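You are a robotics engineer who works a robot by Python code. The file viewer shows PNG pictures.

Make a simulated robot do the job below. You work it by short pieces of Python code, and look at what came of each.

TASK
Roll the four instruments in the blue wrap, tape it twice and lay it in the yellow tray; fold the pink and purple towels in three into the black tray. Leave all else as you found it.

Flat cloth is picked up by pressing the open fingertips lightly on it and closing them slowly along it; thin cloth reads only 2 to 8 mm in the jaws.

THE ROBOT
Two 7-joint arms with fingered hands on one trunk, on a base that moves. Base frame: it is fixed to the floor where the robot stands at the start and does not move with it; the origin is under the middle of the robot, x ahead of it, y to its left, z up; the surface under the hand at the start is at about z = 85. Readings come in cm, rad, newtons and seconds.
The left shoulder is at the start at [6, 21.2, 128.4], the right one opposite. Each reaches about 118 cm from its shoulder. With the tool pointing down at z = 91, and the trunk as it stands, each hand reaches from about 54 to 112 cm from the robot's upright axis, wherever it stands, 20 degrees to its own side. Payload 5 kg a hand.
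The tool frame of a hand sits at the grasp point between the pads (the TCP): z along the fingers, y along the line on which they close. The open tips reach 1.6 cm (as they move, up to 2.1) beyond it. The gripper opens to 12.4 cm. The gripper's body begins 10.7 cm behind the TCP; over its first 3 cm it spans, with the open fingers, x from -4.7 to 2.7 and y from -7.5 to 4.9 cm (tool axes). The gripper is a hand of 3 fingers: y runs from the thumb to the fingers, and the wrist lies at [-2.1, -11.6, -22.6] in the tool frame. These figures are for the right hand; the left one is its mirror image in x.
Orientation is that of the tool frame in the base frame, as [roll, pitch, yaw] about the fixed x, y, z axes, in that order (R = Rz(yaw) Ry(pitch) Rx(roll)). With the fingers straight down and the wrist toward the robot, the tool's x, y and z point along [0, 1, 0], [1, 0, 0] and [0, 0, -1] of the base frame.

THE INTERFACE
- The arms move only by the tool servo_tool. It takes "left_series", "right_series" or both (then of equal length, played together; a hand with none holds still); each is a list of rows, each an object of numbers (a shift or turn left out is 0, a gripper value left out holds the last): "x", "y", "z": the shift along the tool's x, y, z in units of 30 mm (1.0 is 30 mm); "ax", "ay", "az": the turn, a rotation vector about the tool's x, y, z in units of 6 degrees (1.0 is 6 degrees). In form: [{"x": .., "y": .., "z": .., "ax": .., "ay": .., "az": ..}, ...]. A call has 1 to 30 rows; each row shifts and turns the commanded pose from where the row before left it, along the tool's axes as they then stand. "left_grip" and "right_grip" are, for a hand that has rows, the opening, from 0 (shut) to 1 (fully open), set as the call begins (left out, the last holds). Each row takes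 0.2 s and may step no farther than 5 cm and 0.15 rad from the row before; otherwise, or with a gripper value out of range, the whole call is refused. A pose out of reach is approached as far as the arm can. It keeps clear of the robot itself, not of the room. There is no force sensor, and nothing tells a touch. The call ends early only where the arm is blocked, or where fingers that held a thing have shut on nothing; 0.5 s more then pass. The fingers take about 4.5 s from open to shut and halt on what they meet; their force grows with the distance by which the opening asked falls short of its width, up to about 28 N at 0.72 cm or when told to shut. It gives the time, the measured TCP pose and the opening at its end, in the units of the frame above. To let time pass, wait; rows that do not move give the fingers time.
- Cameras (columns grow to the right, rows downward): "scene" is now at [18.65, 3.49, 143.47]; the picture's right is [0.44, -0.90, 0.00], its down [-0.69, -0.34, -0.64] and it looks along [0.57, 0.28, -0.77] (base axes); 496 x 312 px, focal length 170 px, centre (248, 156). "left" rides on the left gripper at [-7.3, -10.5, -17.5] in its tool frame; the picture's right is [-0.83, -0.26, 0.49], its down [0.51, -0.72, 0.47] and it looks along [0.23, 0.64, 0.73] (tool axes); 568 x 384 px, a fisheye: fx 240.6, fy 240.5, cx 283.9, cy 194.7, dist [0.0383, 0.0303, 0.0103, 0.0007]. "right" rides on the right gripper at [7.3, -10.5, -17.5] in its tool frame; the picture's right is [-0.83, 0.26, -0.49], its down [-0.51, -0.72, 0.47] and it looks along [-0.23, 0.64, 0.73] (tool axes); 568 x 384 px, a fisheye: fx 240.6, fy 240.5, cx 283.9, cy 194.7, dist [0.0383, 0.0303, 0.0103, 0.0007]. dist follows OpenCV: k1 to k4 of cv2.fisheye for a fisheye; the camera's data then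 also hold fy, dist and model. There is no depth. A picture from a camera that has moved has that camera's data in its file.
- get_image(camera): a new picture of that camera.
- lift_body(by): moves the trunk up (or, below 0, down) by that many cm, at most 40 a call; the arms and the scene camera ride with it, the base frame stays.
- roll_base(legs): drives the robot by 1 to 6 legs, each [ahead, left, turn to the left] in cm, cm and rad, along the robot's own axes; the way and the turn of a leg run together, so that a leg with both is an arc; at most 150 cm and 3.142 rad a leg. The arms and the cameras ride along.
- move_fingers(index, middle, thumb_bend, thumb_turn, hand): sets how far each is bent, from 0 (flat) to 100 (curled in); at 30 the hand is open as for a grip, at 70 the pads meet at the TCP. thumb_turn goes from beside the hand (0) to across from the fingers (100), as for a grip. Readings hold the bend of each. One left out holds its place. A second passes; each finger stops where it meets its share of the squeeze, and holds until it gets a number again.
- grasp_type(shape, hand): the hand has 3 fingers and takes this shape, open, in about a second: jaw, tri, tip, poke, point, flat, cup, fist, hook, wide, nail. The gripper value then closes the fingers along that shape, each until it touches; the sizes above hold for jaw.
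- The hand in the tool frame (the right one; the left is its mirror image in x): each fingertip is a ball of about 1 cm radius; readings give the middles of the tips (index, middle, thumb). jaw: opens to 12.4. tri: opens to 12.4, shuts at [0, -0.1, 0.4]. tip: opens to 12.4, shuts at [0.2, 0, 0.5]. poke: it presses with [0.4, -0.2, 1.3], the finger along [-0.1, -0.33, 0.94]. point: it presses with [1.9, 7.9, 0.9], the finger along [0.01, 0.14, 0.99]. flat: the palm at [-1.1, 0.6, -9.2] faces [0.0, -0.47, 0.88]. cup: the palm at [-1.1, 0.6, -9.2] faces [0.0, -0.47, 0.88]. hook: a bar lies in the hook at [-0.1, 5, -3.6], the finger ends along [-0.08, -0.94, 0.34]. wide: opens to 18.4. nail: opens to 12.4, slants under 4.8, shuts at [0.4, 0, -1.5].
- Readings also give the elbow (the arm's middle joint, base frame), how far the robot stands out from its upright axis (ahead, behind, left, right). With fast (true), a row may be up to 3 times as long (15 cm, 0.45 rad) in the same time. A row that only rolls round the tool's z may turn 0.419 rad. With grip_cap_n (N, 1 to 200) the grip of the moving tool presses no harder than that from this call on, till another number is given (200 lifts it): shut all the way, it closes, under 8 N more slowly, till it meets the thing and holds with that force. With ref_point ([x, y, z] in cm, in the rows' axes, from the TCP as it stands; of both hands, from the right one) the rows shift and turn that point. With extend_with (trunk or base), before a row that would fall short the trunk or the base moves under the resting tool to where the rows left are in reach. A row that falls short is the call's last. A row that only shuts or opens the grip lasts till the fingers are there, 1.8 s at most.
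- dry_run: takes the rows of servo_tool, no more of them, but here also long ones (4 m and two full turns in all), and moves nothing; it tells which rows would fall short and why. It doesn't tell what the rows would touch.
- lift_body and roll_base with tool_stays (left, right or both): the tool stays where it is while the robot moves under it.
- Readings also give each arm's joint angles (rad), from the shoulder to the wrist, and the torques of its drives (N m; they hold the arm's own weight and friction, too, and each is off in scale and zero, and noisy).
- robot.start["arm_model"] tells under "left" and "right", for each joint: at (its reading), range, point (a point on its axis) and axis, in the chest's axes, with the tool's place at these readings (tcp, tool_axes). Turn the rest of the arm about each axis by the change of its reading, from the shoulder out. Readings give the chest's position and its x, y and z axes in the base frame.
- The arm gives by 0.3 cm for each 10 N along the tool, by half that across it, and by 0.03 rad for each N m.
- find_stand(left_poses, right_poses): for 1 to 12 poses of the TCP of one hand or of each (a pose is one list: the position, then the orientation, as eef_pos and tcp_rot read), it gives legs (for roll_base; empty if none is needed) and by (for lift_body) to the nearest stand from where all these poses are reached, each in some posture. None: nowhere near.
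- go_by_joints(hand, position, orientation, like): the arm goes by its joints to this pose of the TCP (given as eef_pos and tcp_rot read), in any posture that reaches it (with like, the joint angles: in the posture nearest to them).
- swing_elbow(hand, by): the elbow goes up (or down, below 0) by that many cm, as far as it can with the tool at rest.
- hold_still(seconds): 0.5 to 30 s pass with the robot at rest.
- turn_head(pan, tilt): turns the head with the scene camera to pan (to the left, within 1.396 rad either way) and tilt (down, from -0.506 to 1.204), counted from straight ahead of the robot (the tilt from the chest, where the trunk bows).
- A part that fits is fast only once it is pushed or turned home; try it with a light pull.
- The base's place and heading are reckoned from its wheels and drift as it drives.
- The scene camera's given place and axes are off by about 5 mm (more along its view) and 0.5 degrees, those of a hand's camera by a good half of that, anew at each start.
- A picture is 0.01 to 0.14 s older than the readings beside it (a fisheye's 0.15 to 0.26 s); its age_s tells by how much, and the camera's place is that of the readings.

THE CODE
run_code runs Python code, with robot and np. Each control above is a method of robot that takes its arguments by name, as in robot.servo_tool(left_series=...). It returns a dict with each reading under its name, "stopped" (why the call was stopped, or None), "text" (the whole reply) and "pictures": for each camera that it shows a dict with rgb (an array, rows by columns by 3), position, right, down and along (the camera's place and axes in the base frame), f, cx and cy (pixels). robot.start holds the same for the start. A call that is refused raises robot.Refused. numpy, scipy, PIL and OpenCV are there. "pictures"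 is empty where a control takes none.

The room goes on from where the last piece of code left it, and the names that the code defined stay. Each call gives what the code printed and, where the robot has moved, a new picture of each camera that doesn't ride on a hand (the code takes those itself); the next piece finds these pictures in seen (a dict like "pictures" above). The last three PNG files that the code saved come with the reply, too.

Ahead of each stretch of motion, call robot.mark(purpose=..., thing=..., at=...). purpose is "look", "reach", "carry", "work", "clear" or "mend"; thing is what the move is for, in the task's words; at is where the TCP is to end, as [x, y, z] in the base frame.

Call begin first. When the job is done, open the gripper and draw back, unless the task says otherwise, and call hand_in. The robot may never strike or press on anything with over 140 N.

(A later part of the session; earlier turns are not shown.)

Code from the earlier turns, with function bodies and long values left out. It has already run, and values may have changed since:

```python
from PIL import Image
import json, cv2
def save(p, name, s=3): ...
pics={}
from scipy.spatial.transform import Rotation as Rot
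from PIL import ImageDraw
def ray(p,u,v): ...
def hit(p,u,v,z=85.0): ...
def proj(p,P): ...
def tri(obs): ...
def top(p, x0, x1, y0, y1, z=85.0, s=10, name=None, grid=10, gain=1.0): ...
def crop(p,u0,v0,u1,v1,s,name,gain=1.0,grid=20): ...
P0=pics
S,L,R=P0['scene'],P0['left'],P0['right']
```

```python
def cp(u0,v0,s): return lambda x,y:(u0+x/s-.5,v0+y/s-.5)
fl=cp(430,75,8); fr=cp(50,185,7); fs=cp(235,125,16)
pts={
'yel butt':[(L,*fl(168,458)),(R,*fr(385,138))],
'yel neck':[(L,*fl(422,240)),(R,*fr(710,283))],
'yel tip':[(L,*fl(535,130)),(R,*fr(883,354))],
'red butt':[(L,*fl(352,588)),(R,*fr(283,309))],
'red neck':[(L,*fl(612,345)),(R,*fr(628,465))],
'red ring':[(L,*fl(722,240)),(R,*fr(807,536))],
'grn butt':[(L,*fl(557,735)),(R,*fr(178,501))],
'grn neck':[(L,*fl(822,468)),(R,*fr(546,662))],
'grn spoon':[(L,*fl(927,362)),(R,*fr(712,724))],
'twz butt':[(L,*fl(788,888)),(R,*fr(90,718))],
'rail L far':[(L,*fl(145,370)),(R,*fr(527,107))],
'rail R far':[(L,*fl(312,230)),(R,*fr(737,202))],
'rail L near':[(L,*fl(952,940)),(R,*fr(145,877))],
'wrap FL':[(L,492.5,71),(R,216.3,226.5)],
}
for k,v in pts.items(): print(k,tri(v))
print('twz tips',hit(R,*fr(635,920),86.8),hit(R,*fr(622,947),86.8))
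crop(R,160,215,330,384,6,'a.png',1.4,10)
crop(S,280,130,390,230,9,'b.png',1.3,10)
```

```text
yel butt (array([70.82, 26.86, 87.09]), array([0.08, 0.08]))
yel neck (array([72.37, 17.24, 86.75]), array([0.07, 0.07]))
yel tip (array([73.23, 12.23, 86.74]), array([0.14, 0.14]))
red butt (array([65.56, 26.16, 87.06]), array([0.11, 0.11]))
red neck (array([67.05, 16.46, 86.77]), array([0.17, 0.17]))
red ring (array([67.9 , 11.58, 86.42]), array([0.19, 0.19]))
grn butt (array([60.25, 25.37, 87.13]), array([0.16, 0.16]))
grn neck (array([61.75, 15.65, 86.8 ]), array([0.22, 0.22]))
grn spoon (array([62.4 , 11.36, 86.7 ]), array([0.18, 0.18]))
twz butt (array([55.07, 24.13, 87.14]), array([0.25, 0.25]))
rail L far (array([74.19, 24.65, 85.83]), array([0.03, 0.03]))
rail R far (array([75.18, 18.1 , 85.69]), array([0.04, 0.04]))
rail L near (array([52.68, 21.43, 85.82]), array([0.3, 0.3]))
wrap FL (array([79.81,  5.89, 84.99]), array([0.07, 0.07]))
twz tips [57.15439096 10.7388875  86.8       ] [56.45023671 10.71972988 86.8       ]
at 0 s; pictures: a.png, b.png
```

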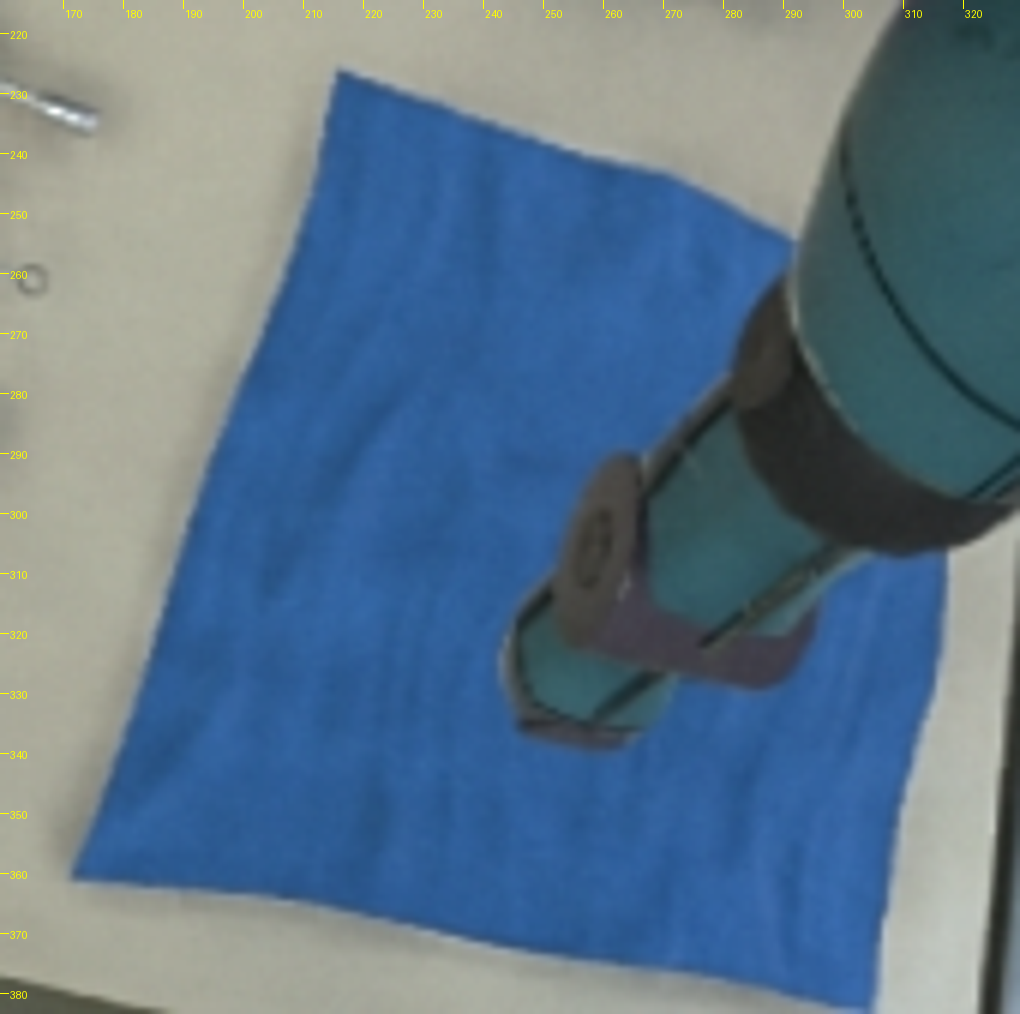

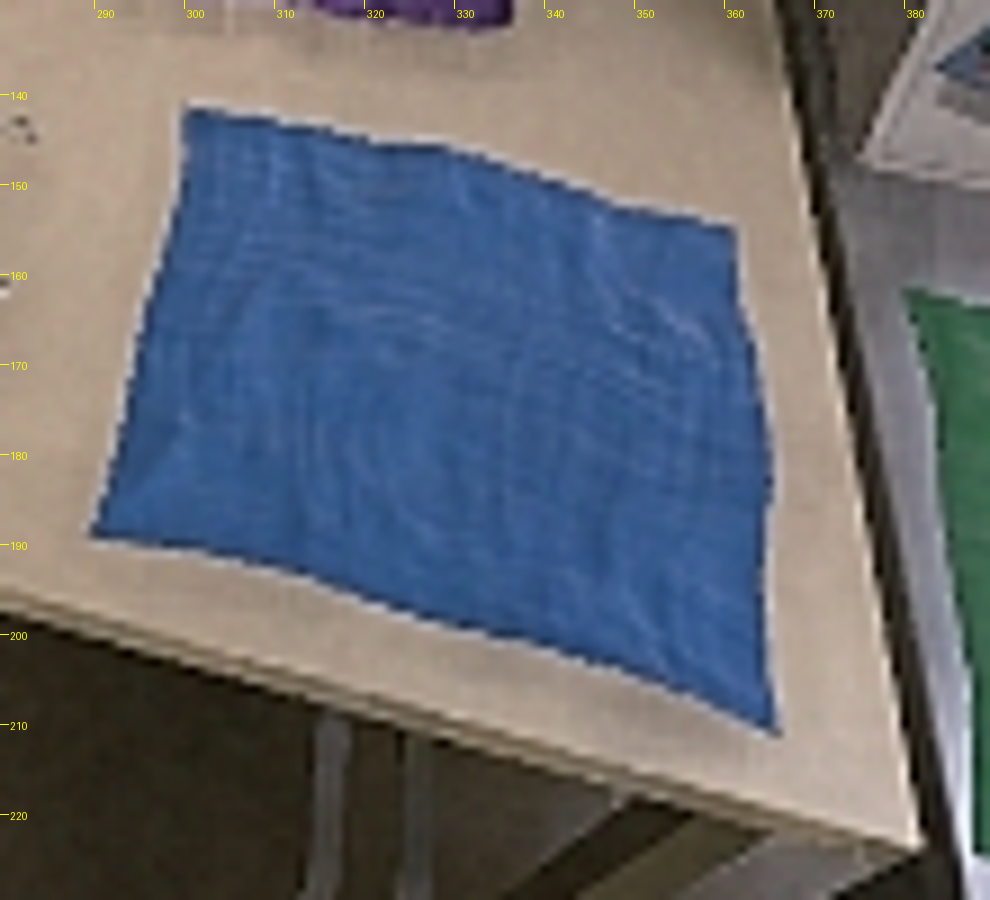

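```python
from scipy.spatial.transform import Slerp
from scipy.interpolate import PchipInterpolator
D2R=np.pi/180
R0=np.array([[0,1,0],[1,0,0],[0,0,-1.]])  # columns: tool x,y,z
def Rz(a): return Rot.from_euler('z',a,degrees=True).as_matrix()
def Ry(a): return Rot.from_euler('y',a,degrees=True).as_matrix()
def Rx(a): return Rot.from_euler('x',a,degrees=True).as_matrix()
def ori(yaw=0,tilt=0,lean=0):
    # yaw about z; tilt>0: fingers point forward; lean>0: fingers point to the left
    return Rz(yaw)@Rx(lean)@Ry(-tilt)@R0
def rpy(R): return list(Rot.from_matrix(R).as_euler('xyz'))
ST=dict(robot.start)
def meas(h,st=None):
    st=st or ST
    return np.array(st[h+'_eef_pos'],float),Rot.from_euler('xyz',st[h+'_tcp_rot']).as_matrix()
CMD={h:meas(h) for h in('left','right')}
LOG=[]
def upd(r):
    global ST
    ST={**ST,**{k:v for k,v in r.items() if k not in('pictures',)}}
    LOG.append({k:v for k,v in ST.items() if k not in('text','arm_model','pictures')})
    return r
def rows_from(start,poses):
    p,R=start;out=[]
    for q,Q in poses:
        d=R.T@(np.asarray(q,float)-p)/3.0; w=Rot.from_matrix(R.T@Q).as_rotvec()/(6*D2R)
        out.append(dict(zip(['x','y','z','ax','ay','az'],[float(round(v,5)) for v in (*d,*w)])))
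        p,R=np.asarray(q,float),Q
    return out
def path(start,wps,v=3.5,w=0.12,n=None,ease=True):
    # smooth path through waypoints, sampled to rows
    P=np.array([start[0]]+[np.asarray(a[0],float) for a in wps]);Rs=Rot.from_matrix([start[1]]+[a[1] for a in wps])
    seg=np.array([max(np.linalg.norm(P[i+1]-P[i])/v,(Rs[i].inv()*Rs[i+1]).magnitude()/w,1e-3) for i in range(len(P)-1)])
    t=np.r_[0,np.cumsum(seg)]
    f=PchipInterpolator(t,P,axis=0);sl=Slerp(t,Rs)
    N=n or max(1,int(np.ceil(t[-1]*(1.15 if ease else 1)+(1 if ease and t[-1]>1 else 0))))
    while True:
        s=np.linspace(0,1,N+1)
        if ease and N>2:
            vel=np.minimum(1,np.minimum(np.arange(N)+1.0,N-np.arange(N)*1.0)/2.2); s=np.r_[0,np.cumsum(vel)]/vel.sum()
        tt=np.clip(s*t[-1],0,t[-1]);pp=f(tt);rr=sl(tt)
        if np.linalg.norm(np.diff(pp,axis=0),axis=1).max()<4.9 and (rr[:-1].inv()*rr[1:]).magnitude().max()<0.147: break
        N+=1
    return [(pp[i],rr[i].as_matrix()) for i in range(1,N+1)]
def status(hs=('left','right')):
    for h in hs:
        p,R=meas(h);e=p-CMD[h][0];a=Rot.from_matrix(R@CMD[h][1].T).as_rotvec()/D2R
        print(h,'t',ST['time'],'pos',p,'err',e.round(2),'rot err',a.round(1),'w',ST[h+'_gripper_width'],'tips',ST[h+'_fingertips'],'\n   q',ST[h+'_joint angles'],'tau',ST[h+'_joint torques'],'elbow',ST[h+'_elbow'],'bend',ST[h+'_bend'])
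def play(left=None,right=None,lg=None,rg=None,quiet=False,**kw):
    seq={h:list(s) for h,s in(('left',left),('right',right)) if s}
    N=max(len(s) for s in seq.values())
    for h in seq: seq[h]+= [seq[h][-1]]*(N-len(seq[h]))
    for i in range(0,N,30):
        a=dict(kw)
        for h in seq: a[h+'_series']=rows_from(CMD[h],seq[h][i:i+30])
        if i==0:
            if lg is not None:a['left_grip']=float(lg)
            if rg is not None:a['right_grip']=float(rg)
        r=upd(robot.servo_tool(**a))
        for h in seq: CMD[h]=(np.asarray(seq[h][i:i+30][-1][0],float),seq[h][i:i+30][-1][1])
        if r['stopped']:
            print('STOPPED',r['stopped']);status(seq.keys())
            for h in seq: CMD[h]=meas(h)
            return r
    if not quiet: status(seq.keys())
    return r
def go(left=None,right=None,v=3.5,w=0.12,n=None,ease=True,**kw):
    W={h:s for h,s in(('left',left),('right',right)) if s}
    N=n or max(len(path(CMD[h],s,v,w,None,ease)) for h,s in W.items())
    ps={h:path(CMD[h],s,v,w,N,ease) for h,s in W.items()}
    return play(ps.get('left'),ps.get('right'),**kw)
def dry(left=None,right=None):
    a={h+'_series':rows_from(CMD[h],s) for h,s in(('left',left),('right',right)) if s}
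    r=robot.dry_run(**a);print(r['text']);return r
def snap(c):
    return robot.get_image(camera=c)['pictures'][c]
print('right hand');dry(right=[((71.5,21,96),ori(8.8)),((71.5,21,87.3),ori(8.8)),((56,18,92),ori(8.8)),((56,18,87.3),ori(8.8)),((74,-6,95),ori(7,25)),((74,-6,87),ori(7,25)),((74,-8,87),ori(7,-35)),((64,-8,87),ori(7,-35)),((64,-8,87),ori(7,45))])
print('left hand');dry(left=[((71.5,21,96),ori(8.8)),((71.5,21,87.3),ori(8.8)),((56,18,92),ori(8.8)),((56,18,87.3),ori(8.8)),((74,-6,95),ori(7,25)),((74,-6,87),ori(7,25))],right=[((70,-35,108),ori(7))]*6)
```

```text
right hand
every row is in reach
right fingertips at the last pose, as now bent (base frame): [[69.2, -6.4, 91.7], [69.6, -8.9, 91.7], [59.1, -8.6, 81.7]]
left hand
every row is in reach
left fingertips at the last pose, as now bent (base frame): [[80.7, -6.1, 89.6], [80.4, -3.6, 89.5], [67.6, -6.8, 83.8]]
right fingertips at the last pose, as now bent (base frame): [[76.9, -33.2, 107.6], [77.3, -35.7, 107.5], [62.8, -35.9, 107.8]]
at 0 s; pictures: scene
```

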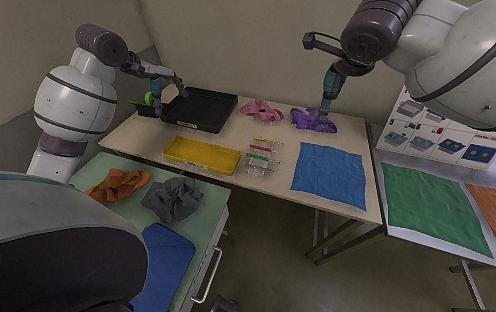

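```python
robot.mark(purpose='reach',thing='yellow instrument',at=[71.8,21.2,87.3])
go(right=[((71,17,102),ori(7)),((71.8,21.2,93),ori(8.8))],rg=0.27,v=3.0)
A=snap('right');B=snap('left')
save(A,'a.png',2);save(B,'b.png',2)
```

```text
right t 3.1 pos [71.78 21.24 93.05] err [-0.02  0.04  0.05] rot err [-0.2  0.1 -0.1] w 3.28 tips [[0.8, 2.57, 0.51], [-1.46, 2.61, 0.5], [-0.05, -2.88, 0.38]] 
   q [1.721, 0.176, -1.548, 1.637, 0.695, -1.412, 1.358] tau [46.78, -1.56, 18.54, 4.85, -1.78, 0.5, 0.31] elbow [52.2, -26.02, 116.71] bend [60.0, 59.0, 60.0, 100.0]
at 3 s; pictures: scene, a.png, b.png
```

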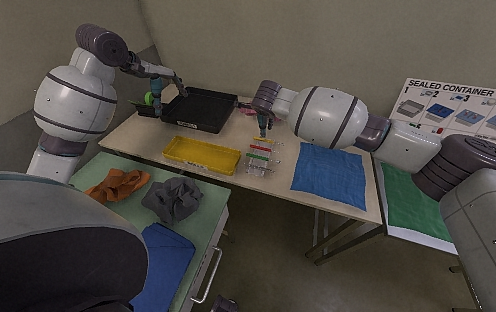

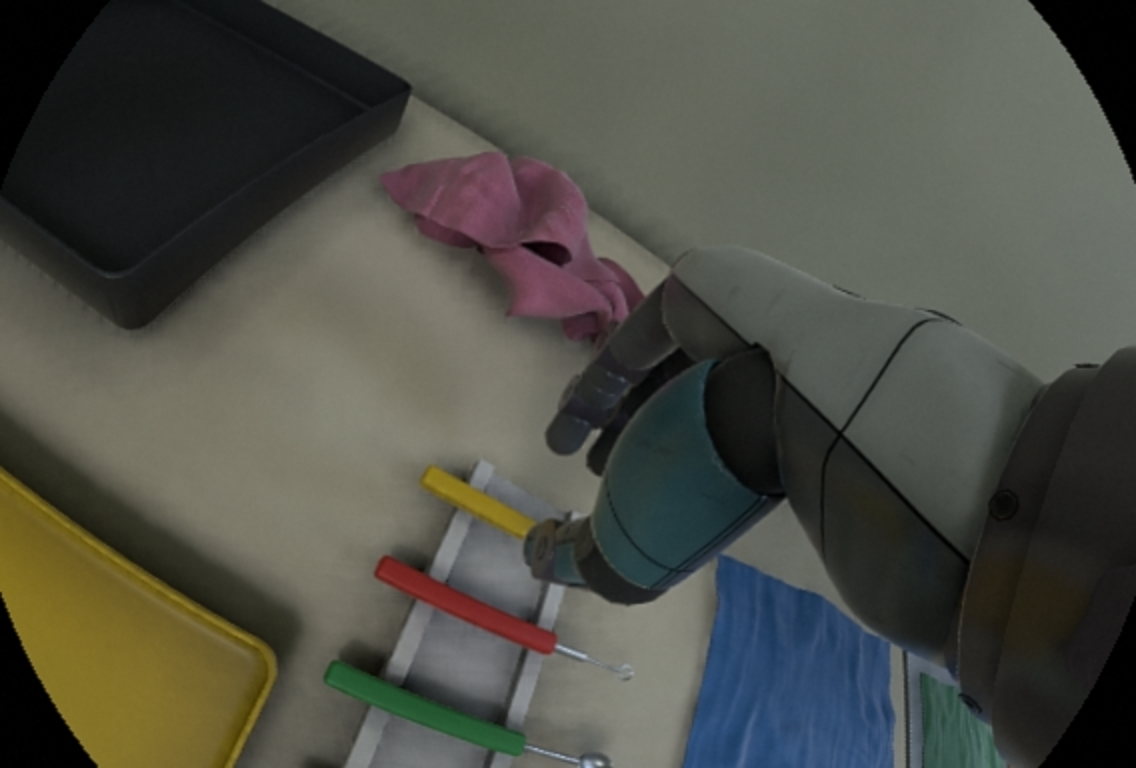

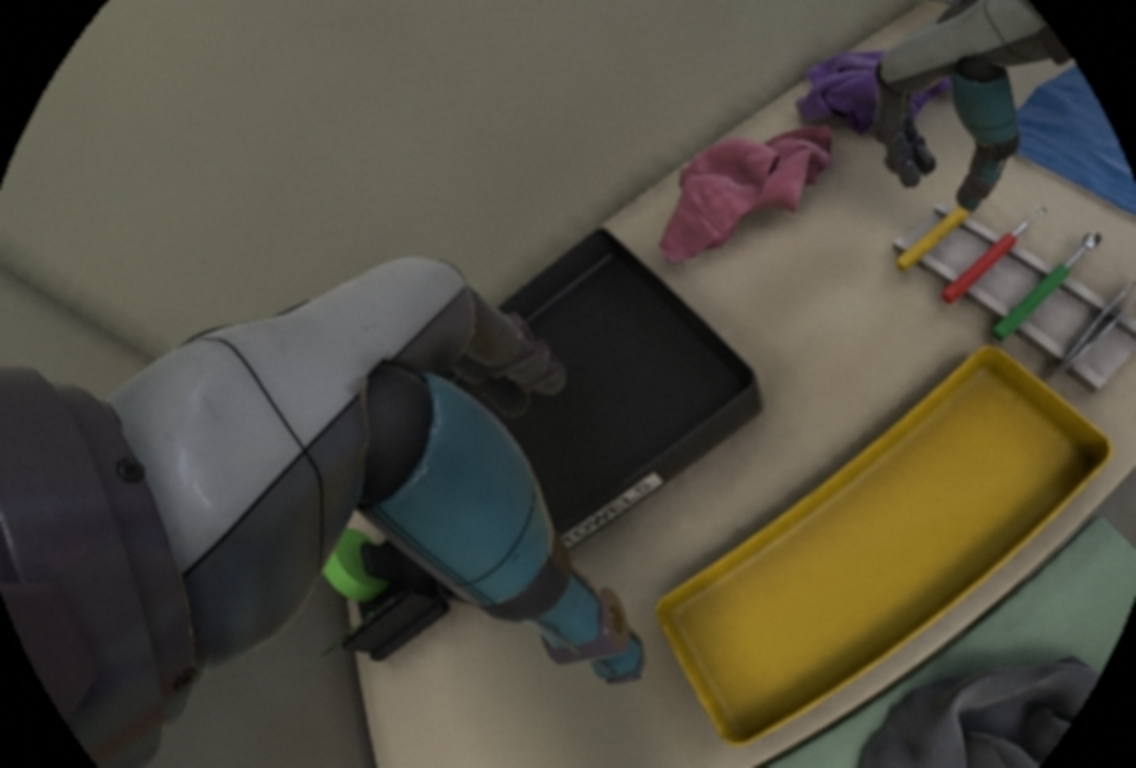

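```python
def tipsW(h,st=None):
    p,R=meas(h,st);return p+np.array((st or ST)[h+'_fingertips'])@R.T
def overlay(p,pts,box,s,name,gain=1.3,rad=None,grid=10):
    crop(p,*box,s,name,gain,grid);I=Image.open(name);D=ImageDraw.Draw(I)
    for i,P in enumerate(pts):
        u,v=proj(p,P);x=(u-box[0]+.5)*s;y=(v-box[1]+.5)*s
        r=3 if not rad or not rad[i] else rad[i]*p['f']/np.linalg.norm(np.asarray(P)-p['position'])*s
        D.ellipse([x-r,y-r,x+r,y+r],outline=(0,255,255))
    I.save(name)
est=[(70.82,26.86,87.09),(65.56,26.16,87.06),(67.05,16.46,86.77),(60.25,25.37,87.13),(61.75,15.65,86.8),(67.9,11.58,86.42)]
overlay(A,list(tipsW('right'))+est,(150,170,340,384),5,'a.png',1.4,[1,1,1]+[0]*6)
overlay(B,list(tipsW('right')),(420,0,568,140),7,'b.png',1.7,[1,1,1])
P1R=A
```

```text
at 3 s; pictures: a.png, b.png
```

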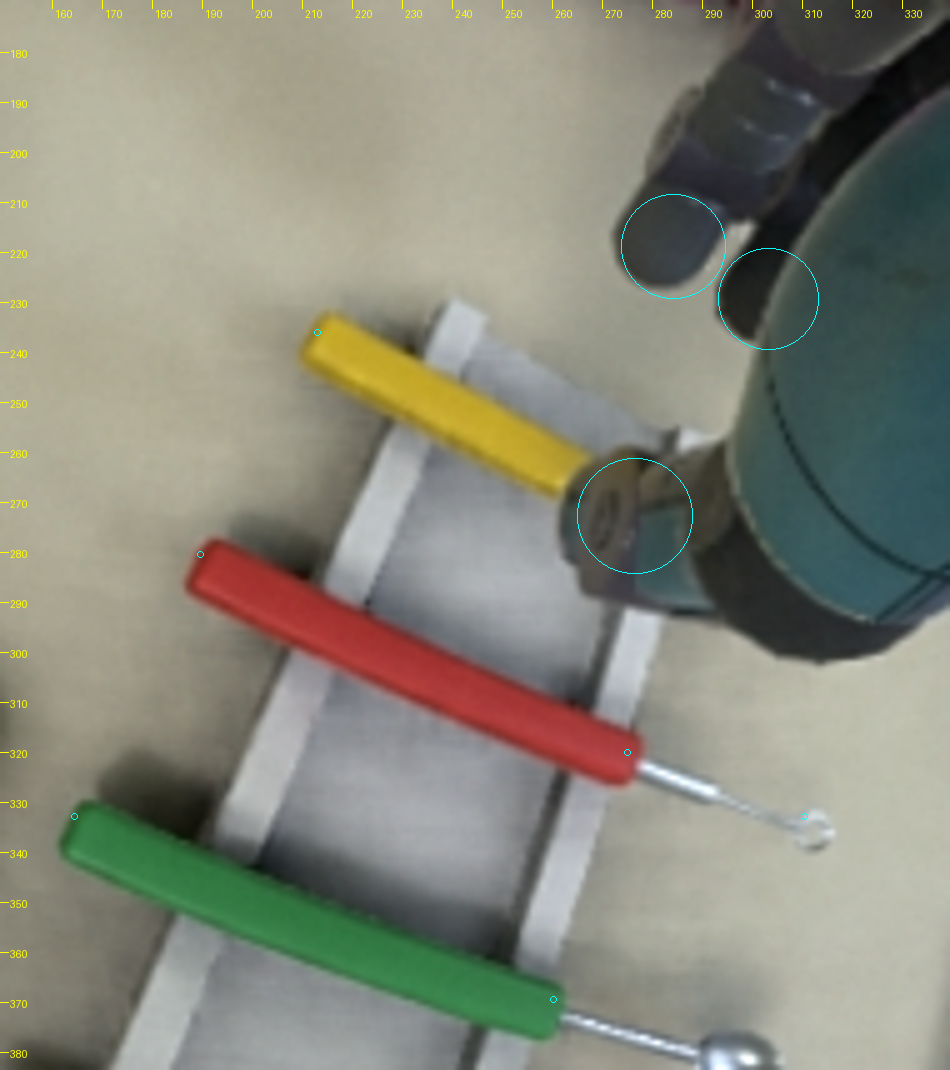

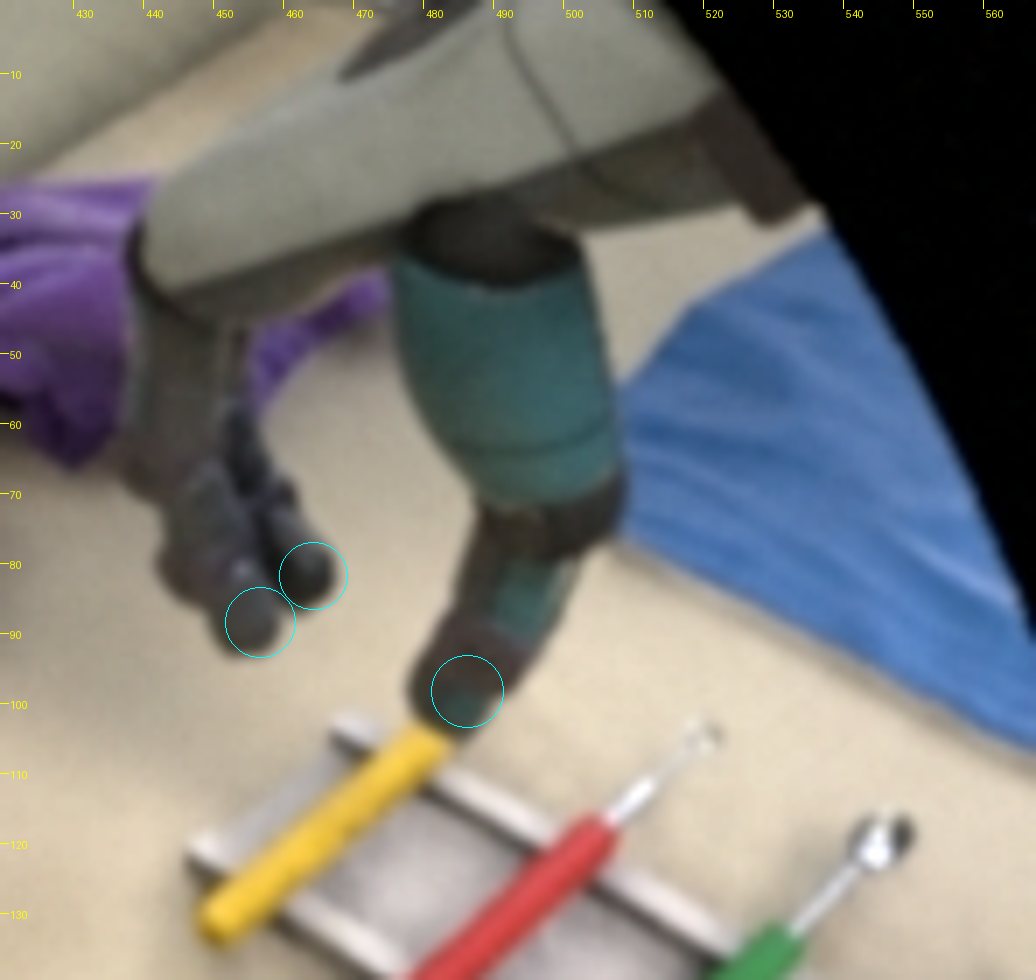

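```python
fa=cp(150,170,5)
pts={'red ring':[(A,*fa(813,830)),(R,*fr(807,536))],
'red neck':[(A,*fa(636,763)),(R,*fr(628,465))],
'grn neck':[(A,*fa(558,1016)),(R,*fr(546,662))],
'yel butt':[(A,*fa(317,337)),(R,*fr(388,139))],
'red butt':[(A,*fa(201,563)),(R,*fr(286,310))],
'grn butt':[(A,*fa(77,828)),(R,*fr(181,502))],
'rail far L':[(A,*fa(470,308)),(R,*fr(529,108))],
'wrap FL':[(A,359.8,277.5),(R,216.3,226.5)],
'tray NR bottom':[(A,65,163),(R,24,174)],
}
for k,v in pts.items(): print(k,tri(v))
```

```text
red ring (array([67.59, 11.5 , 86.86]), array([0.02, 0.02]))
red neck (array([66.81, 16.35, 87.14]), array([0.01, 0.01]))
grn neck (array([61.49, 15.55, 87.1 ]), array([0.01, 0.01]))
yel butt (array([70.8 , 26.8 , 86.95]), array([0.01, 0.01]))
red butt (array([65.47, 26.06, 87.  ]), array([0.02, 0.02]))
grn butt (array([60.11, 25.23, 87.14]), array([0., 0.]))
rail far L (array([73.94, 24.38, 86.39]), array([0.01, 0.01]))
wrap FL (array([79.44,  5.92, 85.59]), array([0.14, 0.14]))
tray NR bottom (array([67.63, 47.67, 82.08]), array([0.09, 0.09]))
at 3 s; pictures: none, as the robot has not moved
```

```python
go(right=[((71.65,21.3,87.75),ori(8.5))],v=2.0)
play(right=[CMD['right']]*2,rg=0,grip_cap_n=10)
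A=snap('right');B=snap('left')
crop(A,150,130,380,384,4,'a.png',1.4,20);crop(B,420,20,568,160,6,'b.png',1.7,20)
```

```text
right t 4.6 pos [71.68 21.28 87.68] err [ 0.03 -0.02 -0.07] rot err [-0.2  0.1  0.2] w 3.28 tips [[0.8, 2.57, 0.51], [-1.46, 2.61, 0.5], [-0.05, -2.88, 0.38]] 
   q [1.667, 0.169, -1.59, 1.599, 0.635, -1.358, 1.379] tau [48.3, -3.16, 19.42, 6.86, -1.85, 0.24, 0.33] elbow [51.48, -25.72, 114.0] bend [60.0, 59.0, 60.0, 100.0]
right t 6.4 pos [71.66 21.31 87.73] err [ 0.01  0.01 -0.02] rot err [-0.2  0.1  0.2] w 0.74 tips [[0.87, 1.18, 0.5], [-1.53, 1.44, 0.35], [-0.07, -1.48, 0.47]] 
   q [1.667, 0.169, -1.588, 1.599, 0.635, -1.358, 1.379] tau [47.37, -1.76, 19.95, 5.57, -1.7, 0.44, 0.21] elbow [51.48, -25.72, 114.0] bend [69.0, 68.0, 68.0, 100.0]
at 6 s; pictures: scene, a.png, b.png
```

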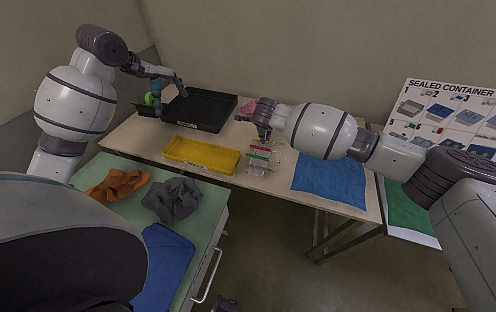

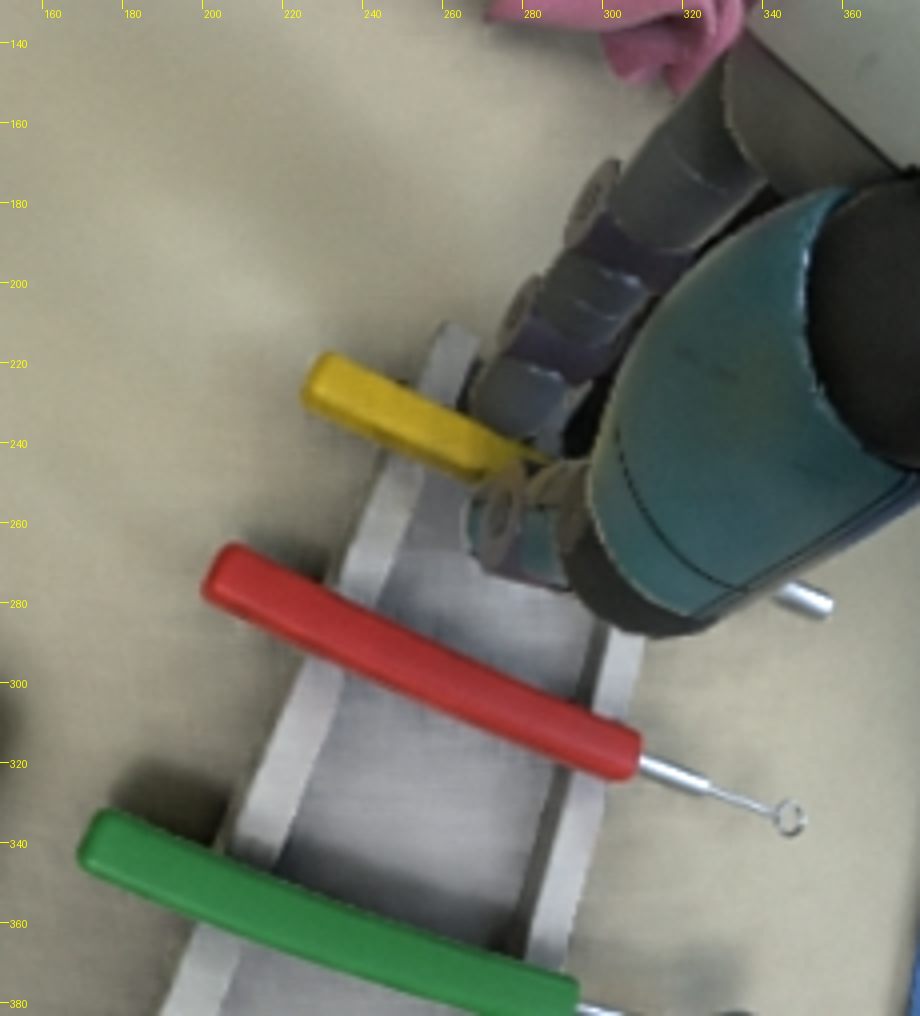

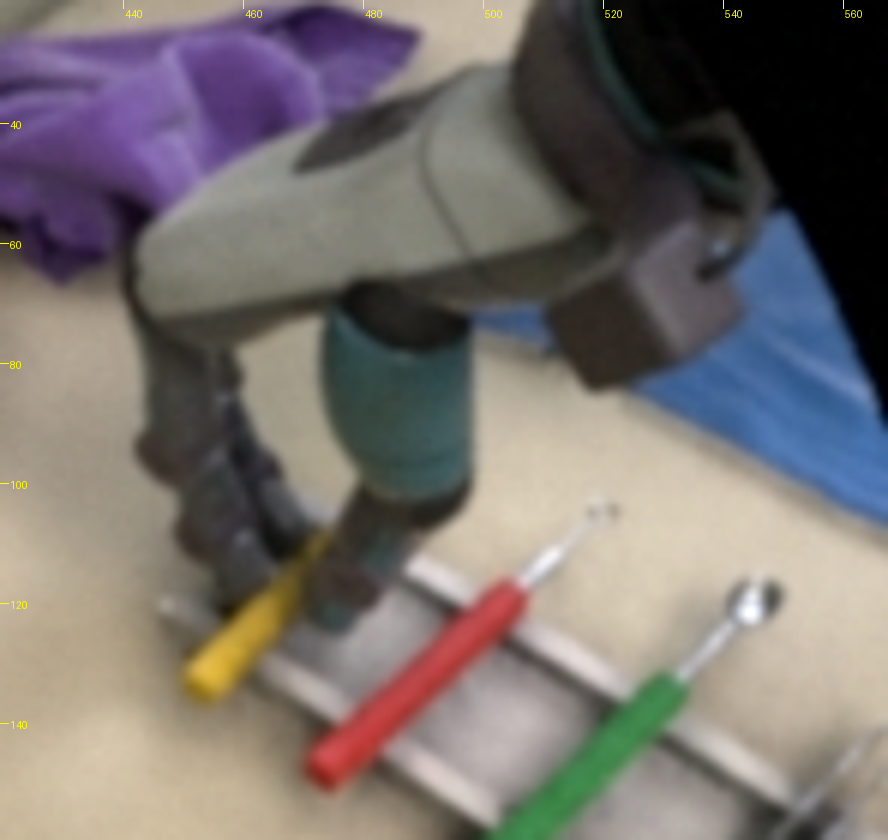

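```python
WA=7.1; WC=np.array([68.0,-9.0])
ea=np.array([np.cos(WA*D2R),np.sin(WA*D2R),0]); eb=np.array([-ea[1],ea[0],0]); ez=np.array([0,0,1.])
def W(a,b,z): return np.r_[WC,0]+a*ea+b*eb+z*ez
def Winv(P):
    P=np.asarray(P,float);d=P-np.r_[WC,0];return np.stack([d@ea,d@eb,P[...,2]],-1)
tgt=W(6.3,0.9,86.9)
robot.mark(purpose='carry',thing='yellow instrument',at=list(tgt.round(1)))
p0=CMD['right'][0]
go(right=[(p0+[0,0,2.5],ori(8.5)),(p0+[0.3,-4,5],ori(8.3)),(tgt+[0,4,5],ori(7.3)),(tgt+[0,0,2],ori(WA)),(tgt,ori(WA))],v=3.0)
A=snap('right')
save(A,'a.png',2);crop(A,180,150,400,330,5,'b.png',1.4,20)
```

```text
right t 9.8 pos [74.16 -7.35 86.8 ] err [ 0.02 -0.02 -0.1 ] rot err [-0.1 -0.2  0.2] w 0.72 tips [[0.87, 1.18, 0.5], [-1.57, 1.34, 0.51], [0.04, -1.44, 0.28]] 
   q [1.644, 0.712, -1.566, 1.859, 0.665, -1.154, 1.208] tau [44.32, 2.06, 20.84, 6.79, -1.62, 0.49, 0.38] elbow [42.49, -49.7, 116.11] bend [69.0, 68.0, 67.0, 100.0]
at 10 s; pictures: scene, a.png, b.png
```

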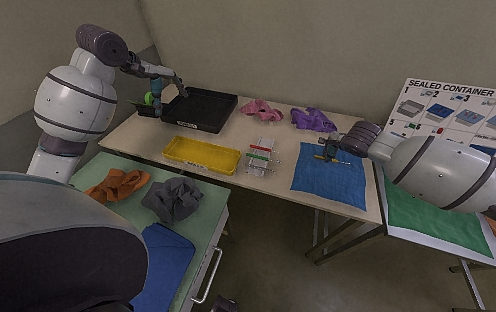

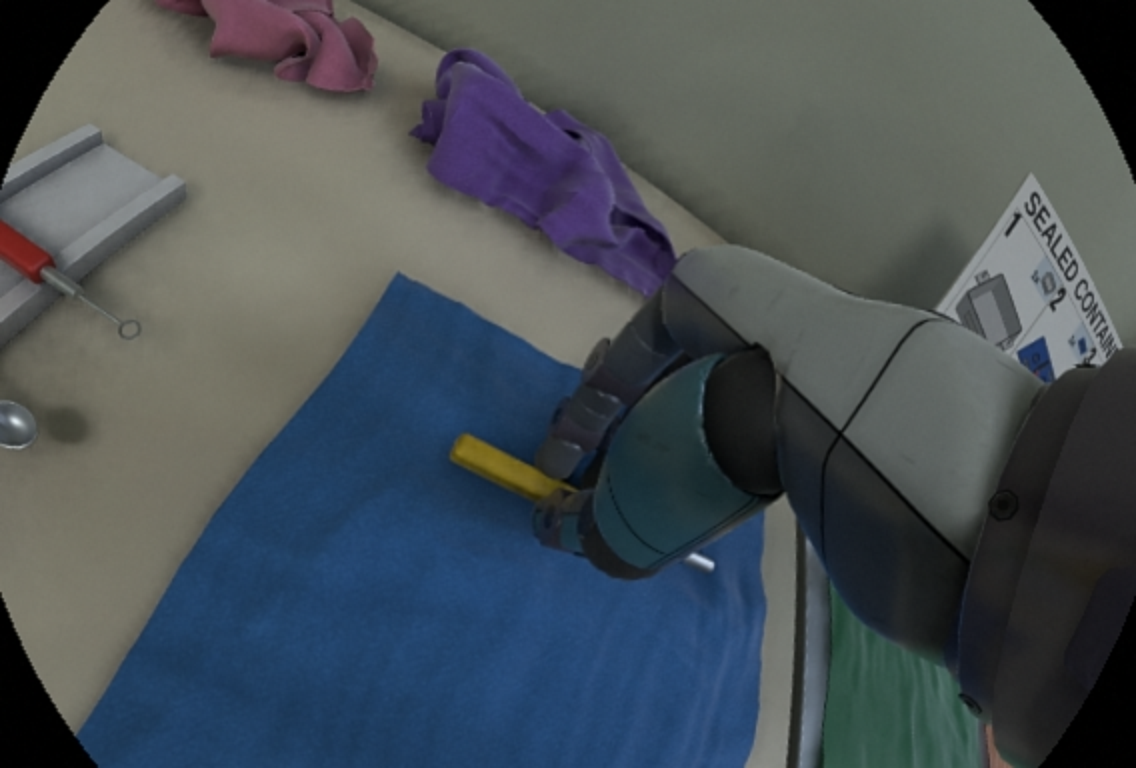

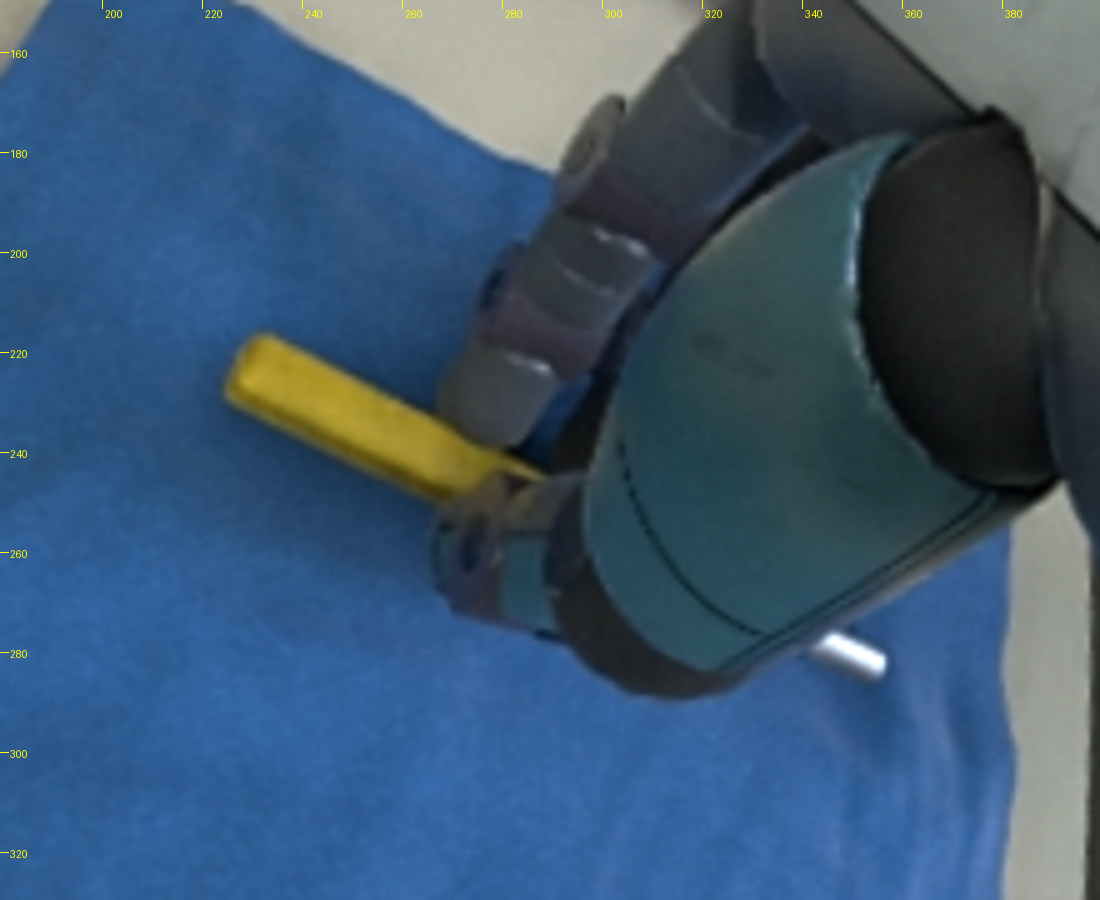

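```python
P2R=A
crop(A,0,50,230,230,5,'a.png',1.3,20)
print('wrap FL',tri([(A,199,135.5),(R,216.3,226.5)]),tri([(A,199,135.5),(P1R,359.8,277.5)]),tri([(A,199,135.5),(P1R,359.8,277.5),(R,216.3,226.5),(L,492.5,71)]))
print('red ring',tri([(A,64.3,164),(R,*fr(807,536)),(P1R,*fa(813,830))]))
```

```text
wrap FL (array([79.89,  5.94, 84.93]), array([0.05, 0.05])) (array([79.41,  5.8 , 85.42]), array([0.01, 0.  ])) (array([79.64,  5.87, 85.19]), array([0.02, 0.24, 0.14, 0.18]))
red ring (array([67.64, 11.41, 86.6 ]), array([0.08, 0.11, 0.06]))
at 10 s; pictures: a.png
```

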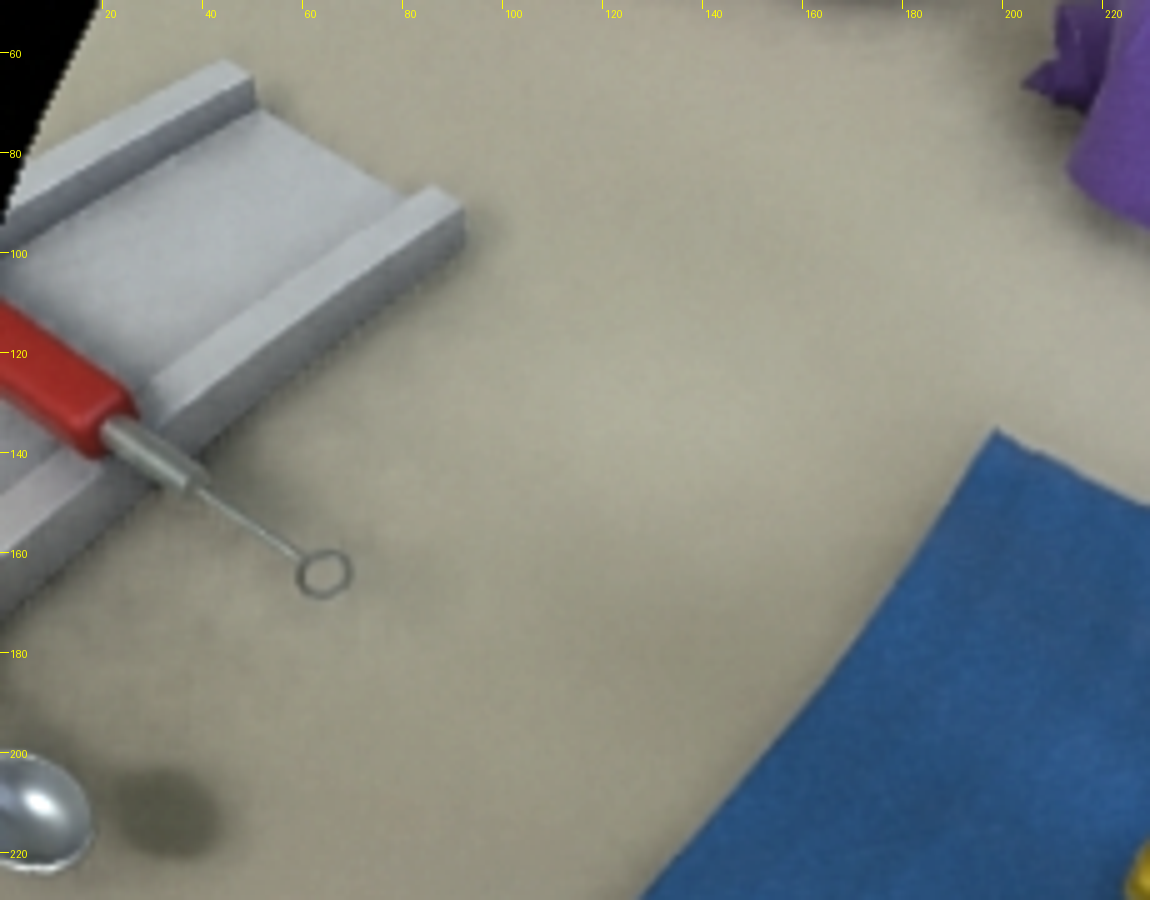

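```python
robot.mark(purpose='clear',thing='yellow instrument',at=list((CMD['right'][0]+[0,0,3]).round(1)))
play(right=[CMD['right']]*3,rg=0.17,quiet=True)
g=np.array([66.25,20.6,87.65])
robot.mark(purpose='reach',thing='red instrument',at=list(g))
p0=CMD['right'][0]
go(right=[(p0+[0,0,2.5],ori(WA)),(p0+[-1,4,6],ori(7.3)),(g+[1,-4,5.5],ori(8.2)),(g+[0,0,2.8],ori(8.3)),(g,ori(8.3))],v=3.2,rg=0.25)
A=snap('right');B=snap('left')
save(A,'a.png',2);crop(B,420,20,568,200,6,'b.png',1.7,20)
S1=snap('scene');top(S1,45,95,-30,35,z=85.6,s=16,name='c.png',gain=1.3)
```

```text
right t 15.1 pos [66.33 20.59 87.62] err [ 0.08 -0.01 -0.03] rot err [-0.2 -0.1 -0.1] w 2.92 tips [[0.77, 2.53, 0.53], [-1.53, 2.52, 0.51], [0.02, -2.57, 0.4]] 
   q [1.651, 0.199, -1.607, 1.744, 0.599, -1.445, 1.468] tau [45.49, -2.83, 18.57, 6.61, -1.84, 0.24, 0.27] elbow [51.08, -27.09, 113.2] bend [60.0, 60.0, 60.0, 100.0]
at 15 s; pictures: scene, a.png, b.png, c.png
```

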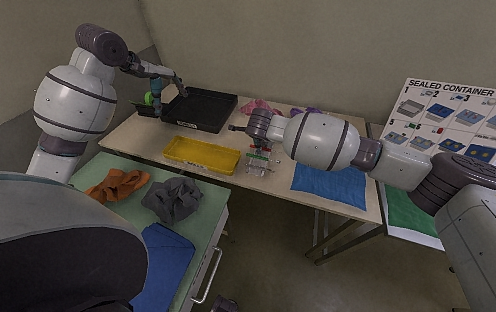

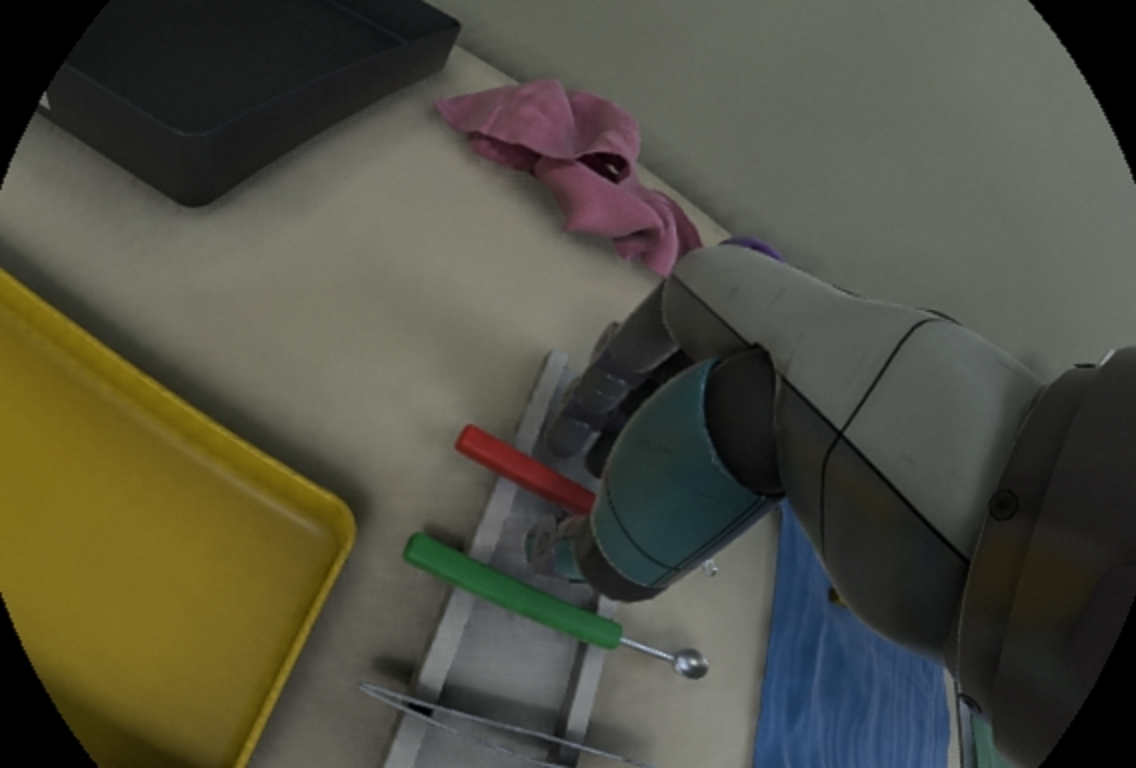

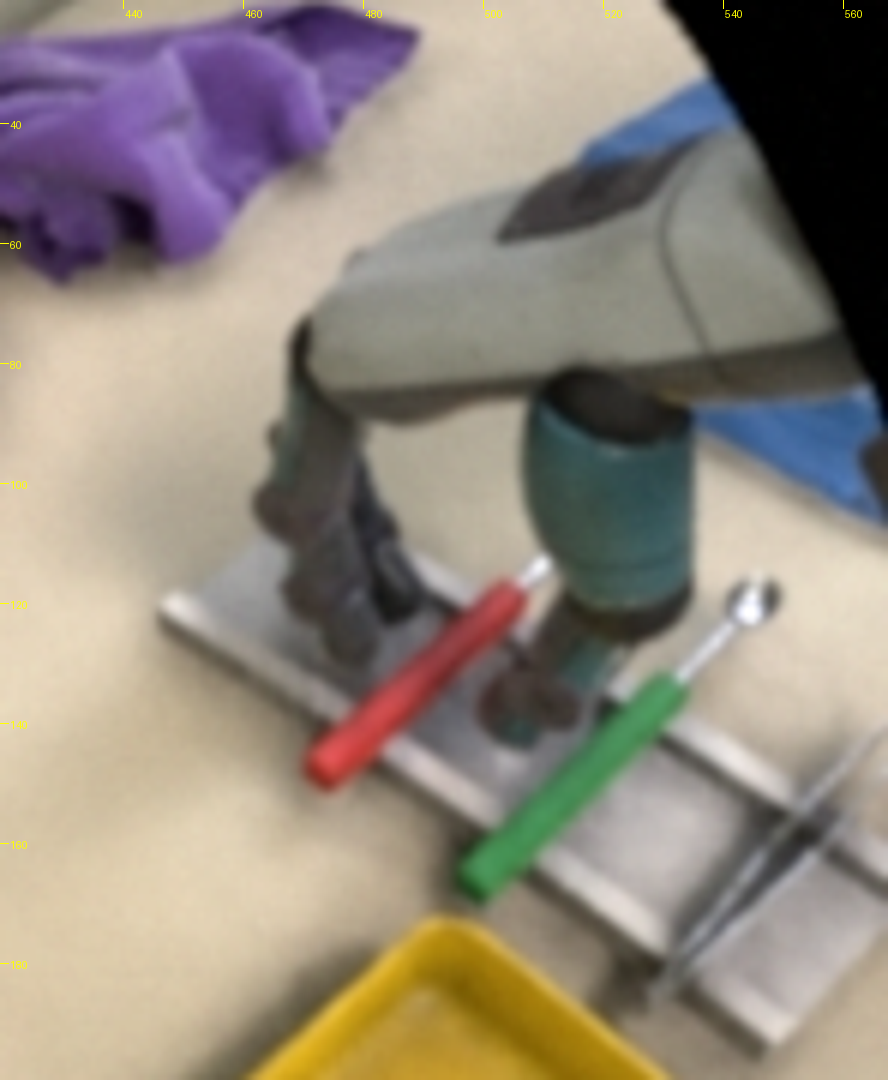

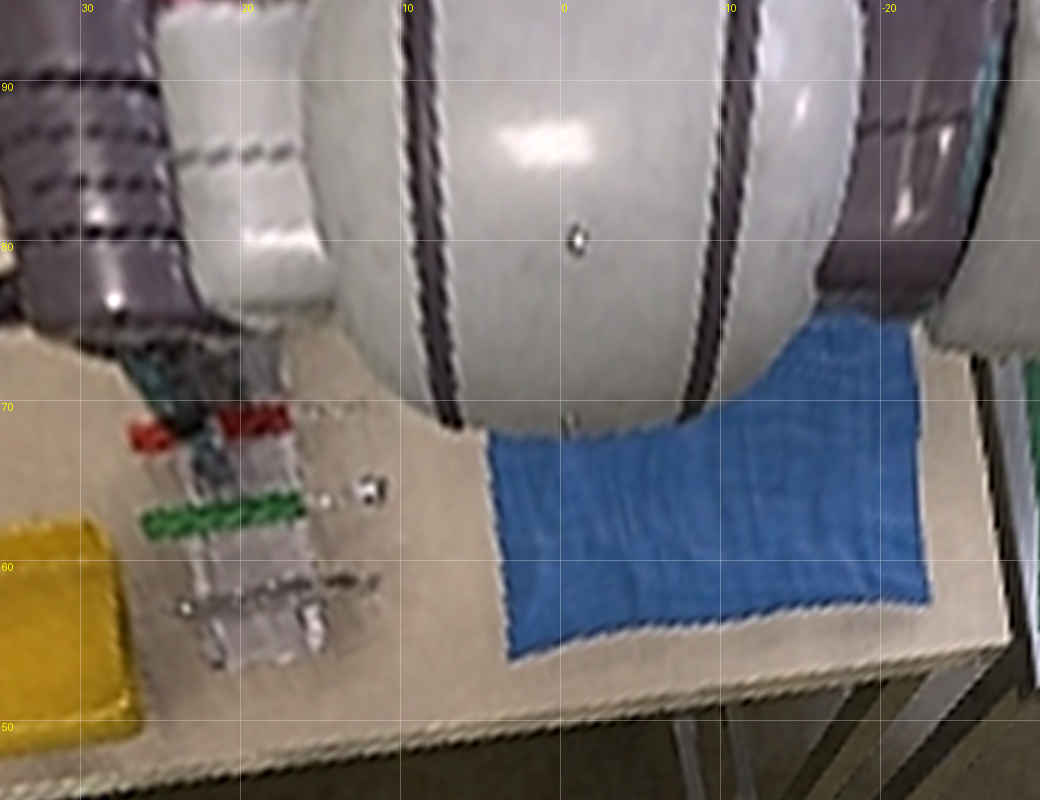

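```python
play(right=[CMD['right']]*2,rg=0,grip_cap_n=10)
tgt=W(4.65,0.9,87.35)
robot.mark(purpose='carry',thing='red instrument',at=list(tgt.round(1)))
p0=CMD['right'][0]
go(right=[(p0+[0,0,2.5],ori(8.3)),(p0+[1,-4,5],ori(8.2,2)),(tgt+[-1,4,5],ori(7.3,12)),(tgt+[0,0,2],ori(WA,15)),(tgt,ori(WA,15))],v=3.0)
A=snap('right')
crop(A,180,150,400,330,5,'b.png',1.4,20)
```

```text
right t 16.7 pos [66.32 20.56 87.63] err [ 0.07 -0.04 -0.02] rot err [-0.1 -0.  -0.1] w 0.85 tips [[0.87, 1.19, 0.4], [-1.65, 1.3, 0.49], [0.02, -1.41, 0.26]] 
   q [1.651, 0.201, -1.607, 1.744, 0.599, -1.445, 1.468] tau [44.84, -3.76, 19.15, 5.4, -1.87, 0.27, 0.26] elbow [51.1, -27.21, 113.21] bend [68.0, 68.0, 67.0, 100.0]
right t 20.2 pos [72.54 -7.46 87.35] err [0.04 0.07 0.  ] rot err [ 0.3 -0.1 -0. ] w 0.85 tips [[0.87, 1.19, 0.4], [-1.65, 1.3, 0.49], [0.02, -1.41, 0.26]] 
   q [1.6, 0.778, -1.632, 2.011, 0.272, -1.131, 1.452] tau [38.96, 2.78, 17.78, 6.8, -2.12, 0.31, 0.28] elbow [40.02, -52.2, 115.0] bend [68.0, 68.0, 67.0, 100.0]
at 20 s; pictures: scene, b.png
```

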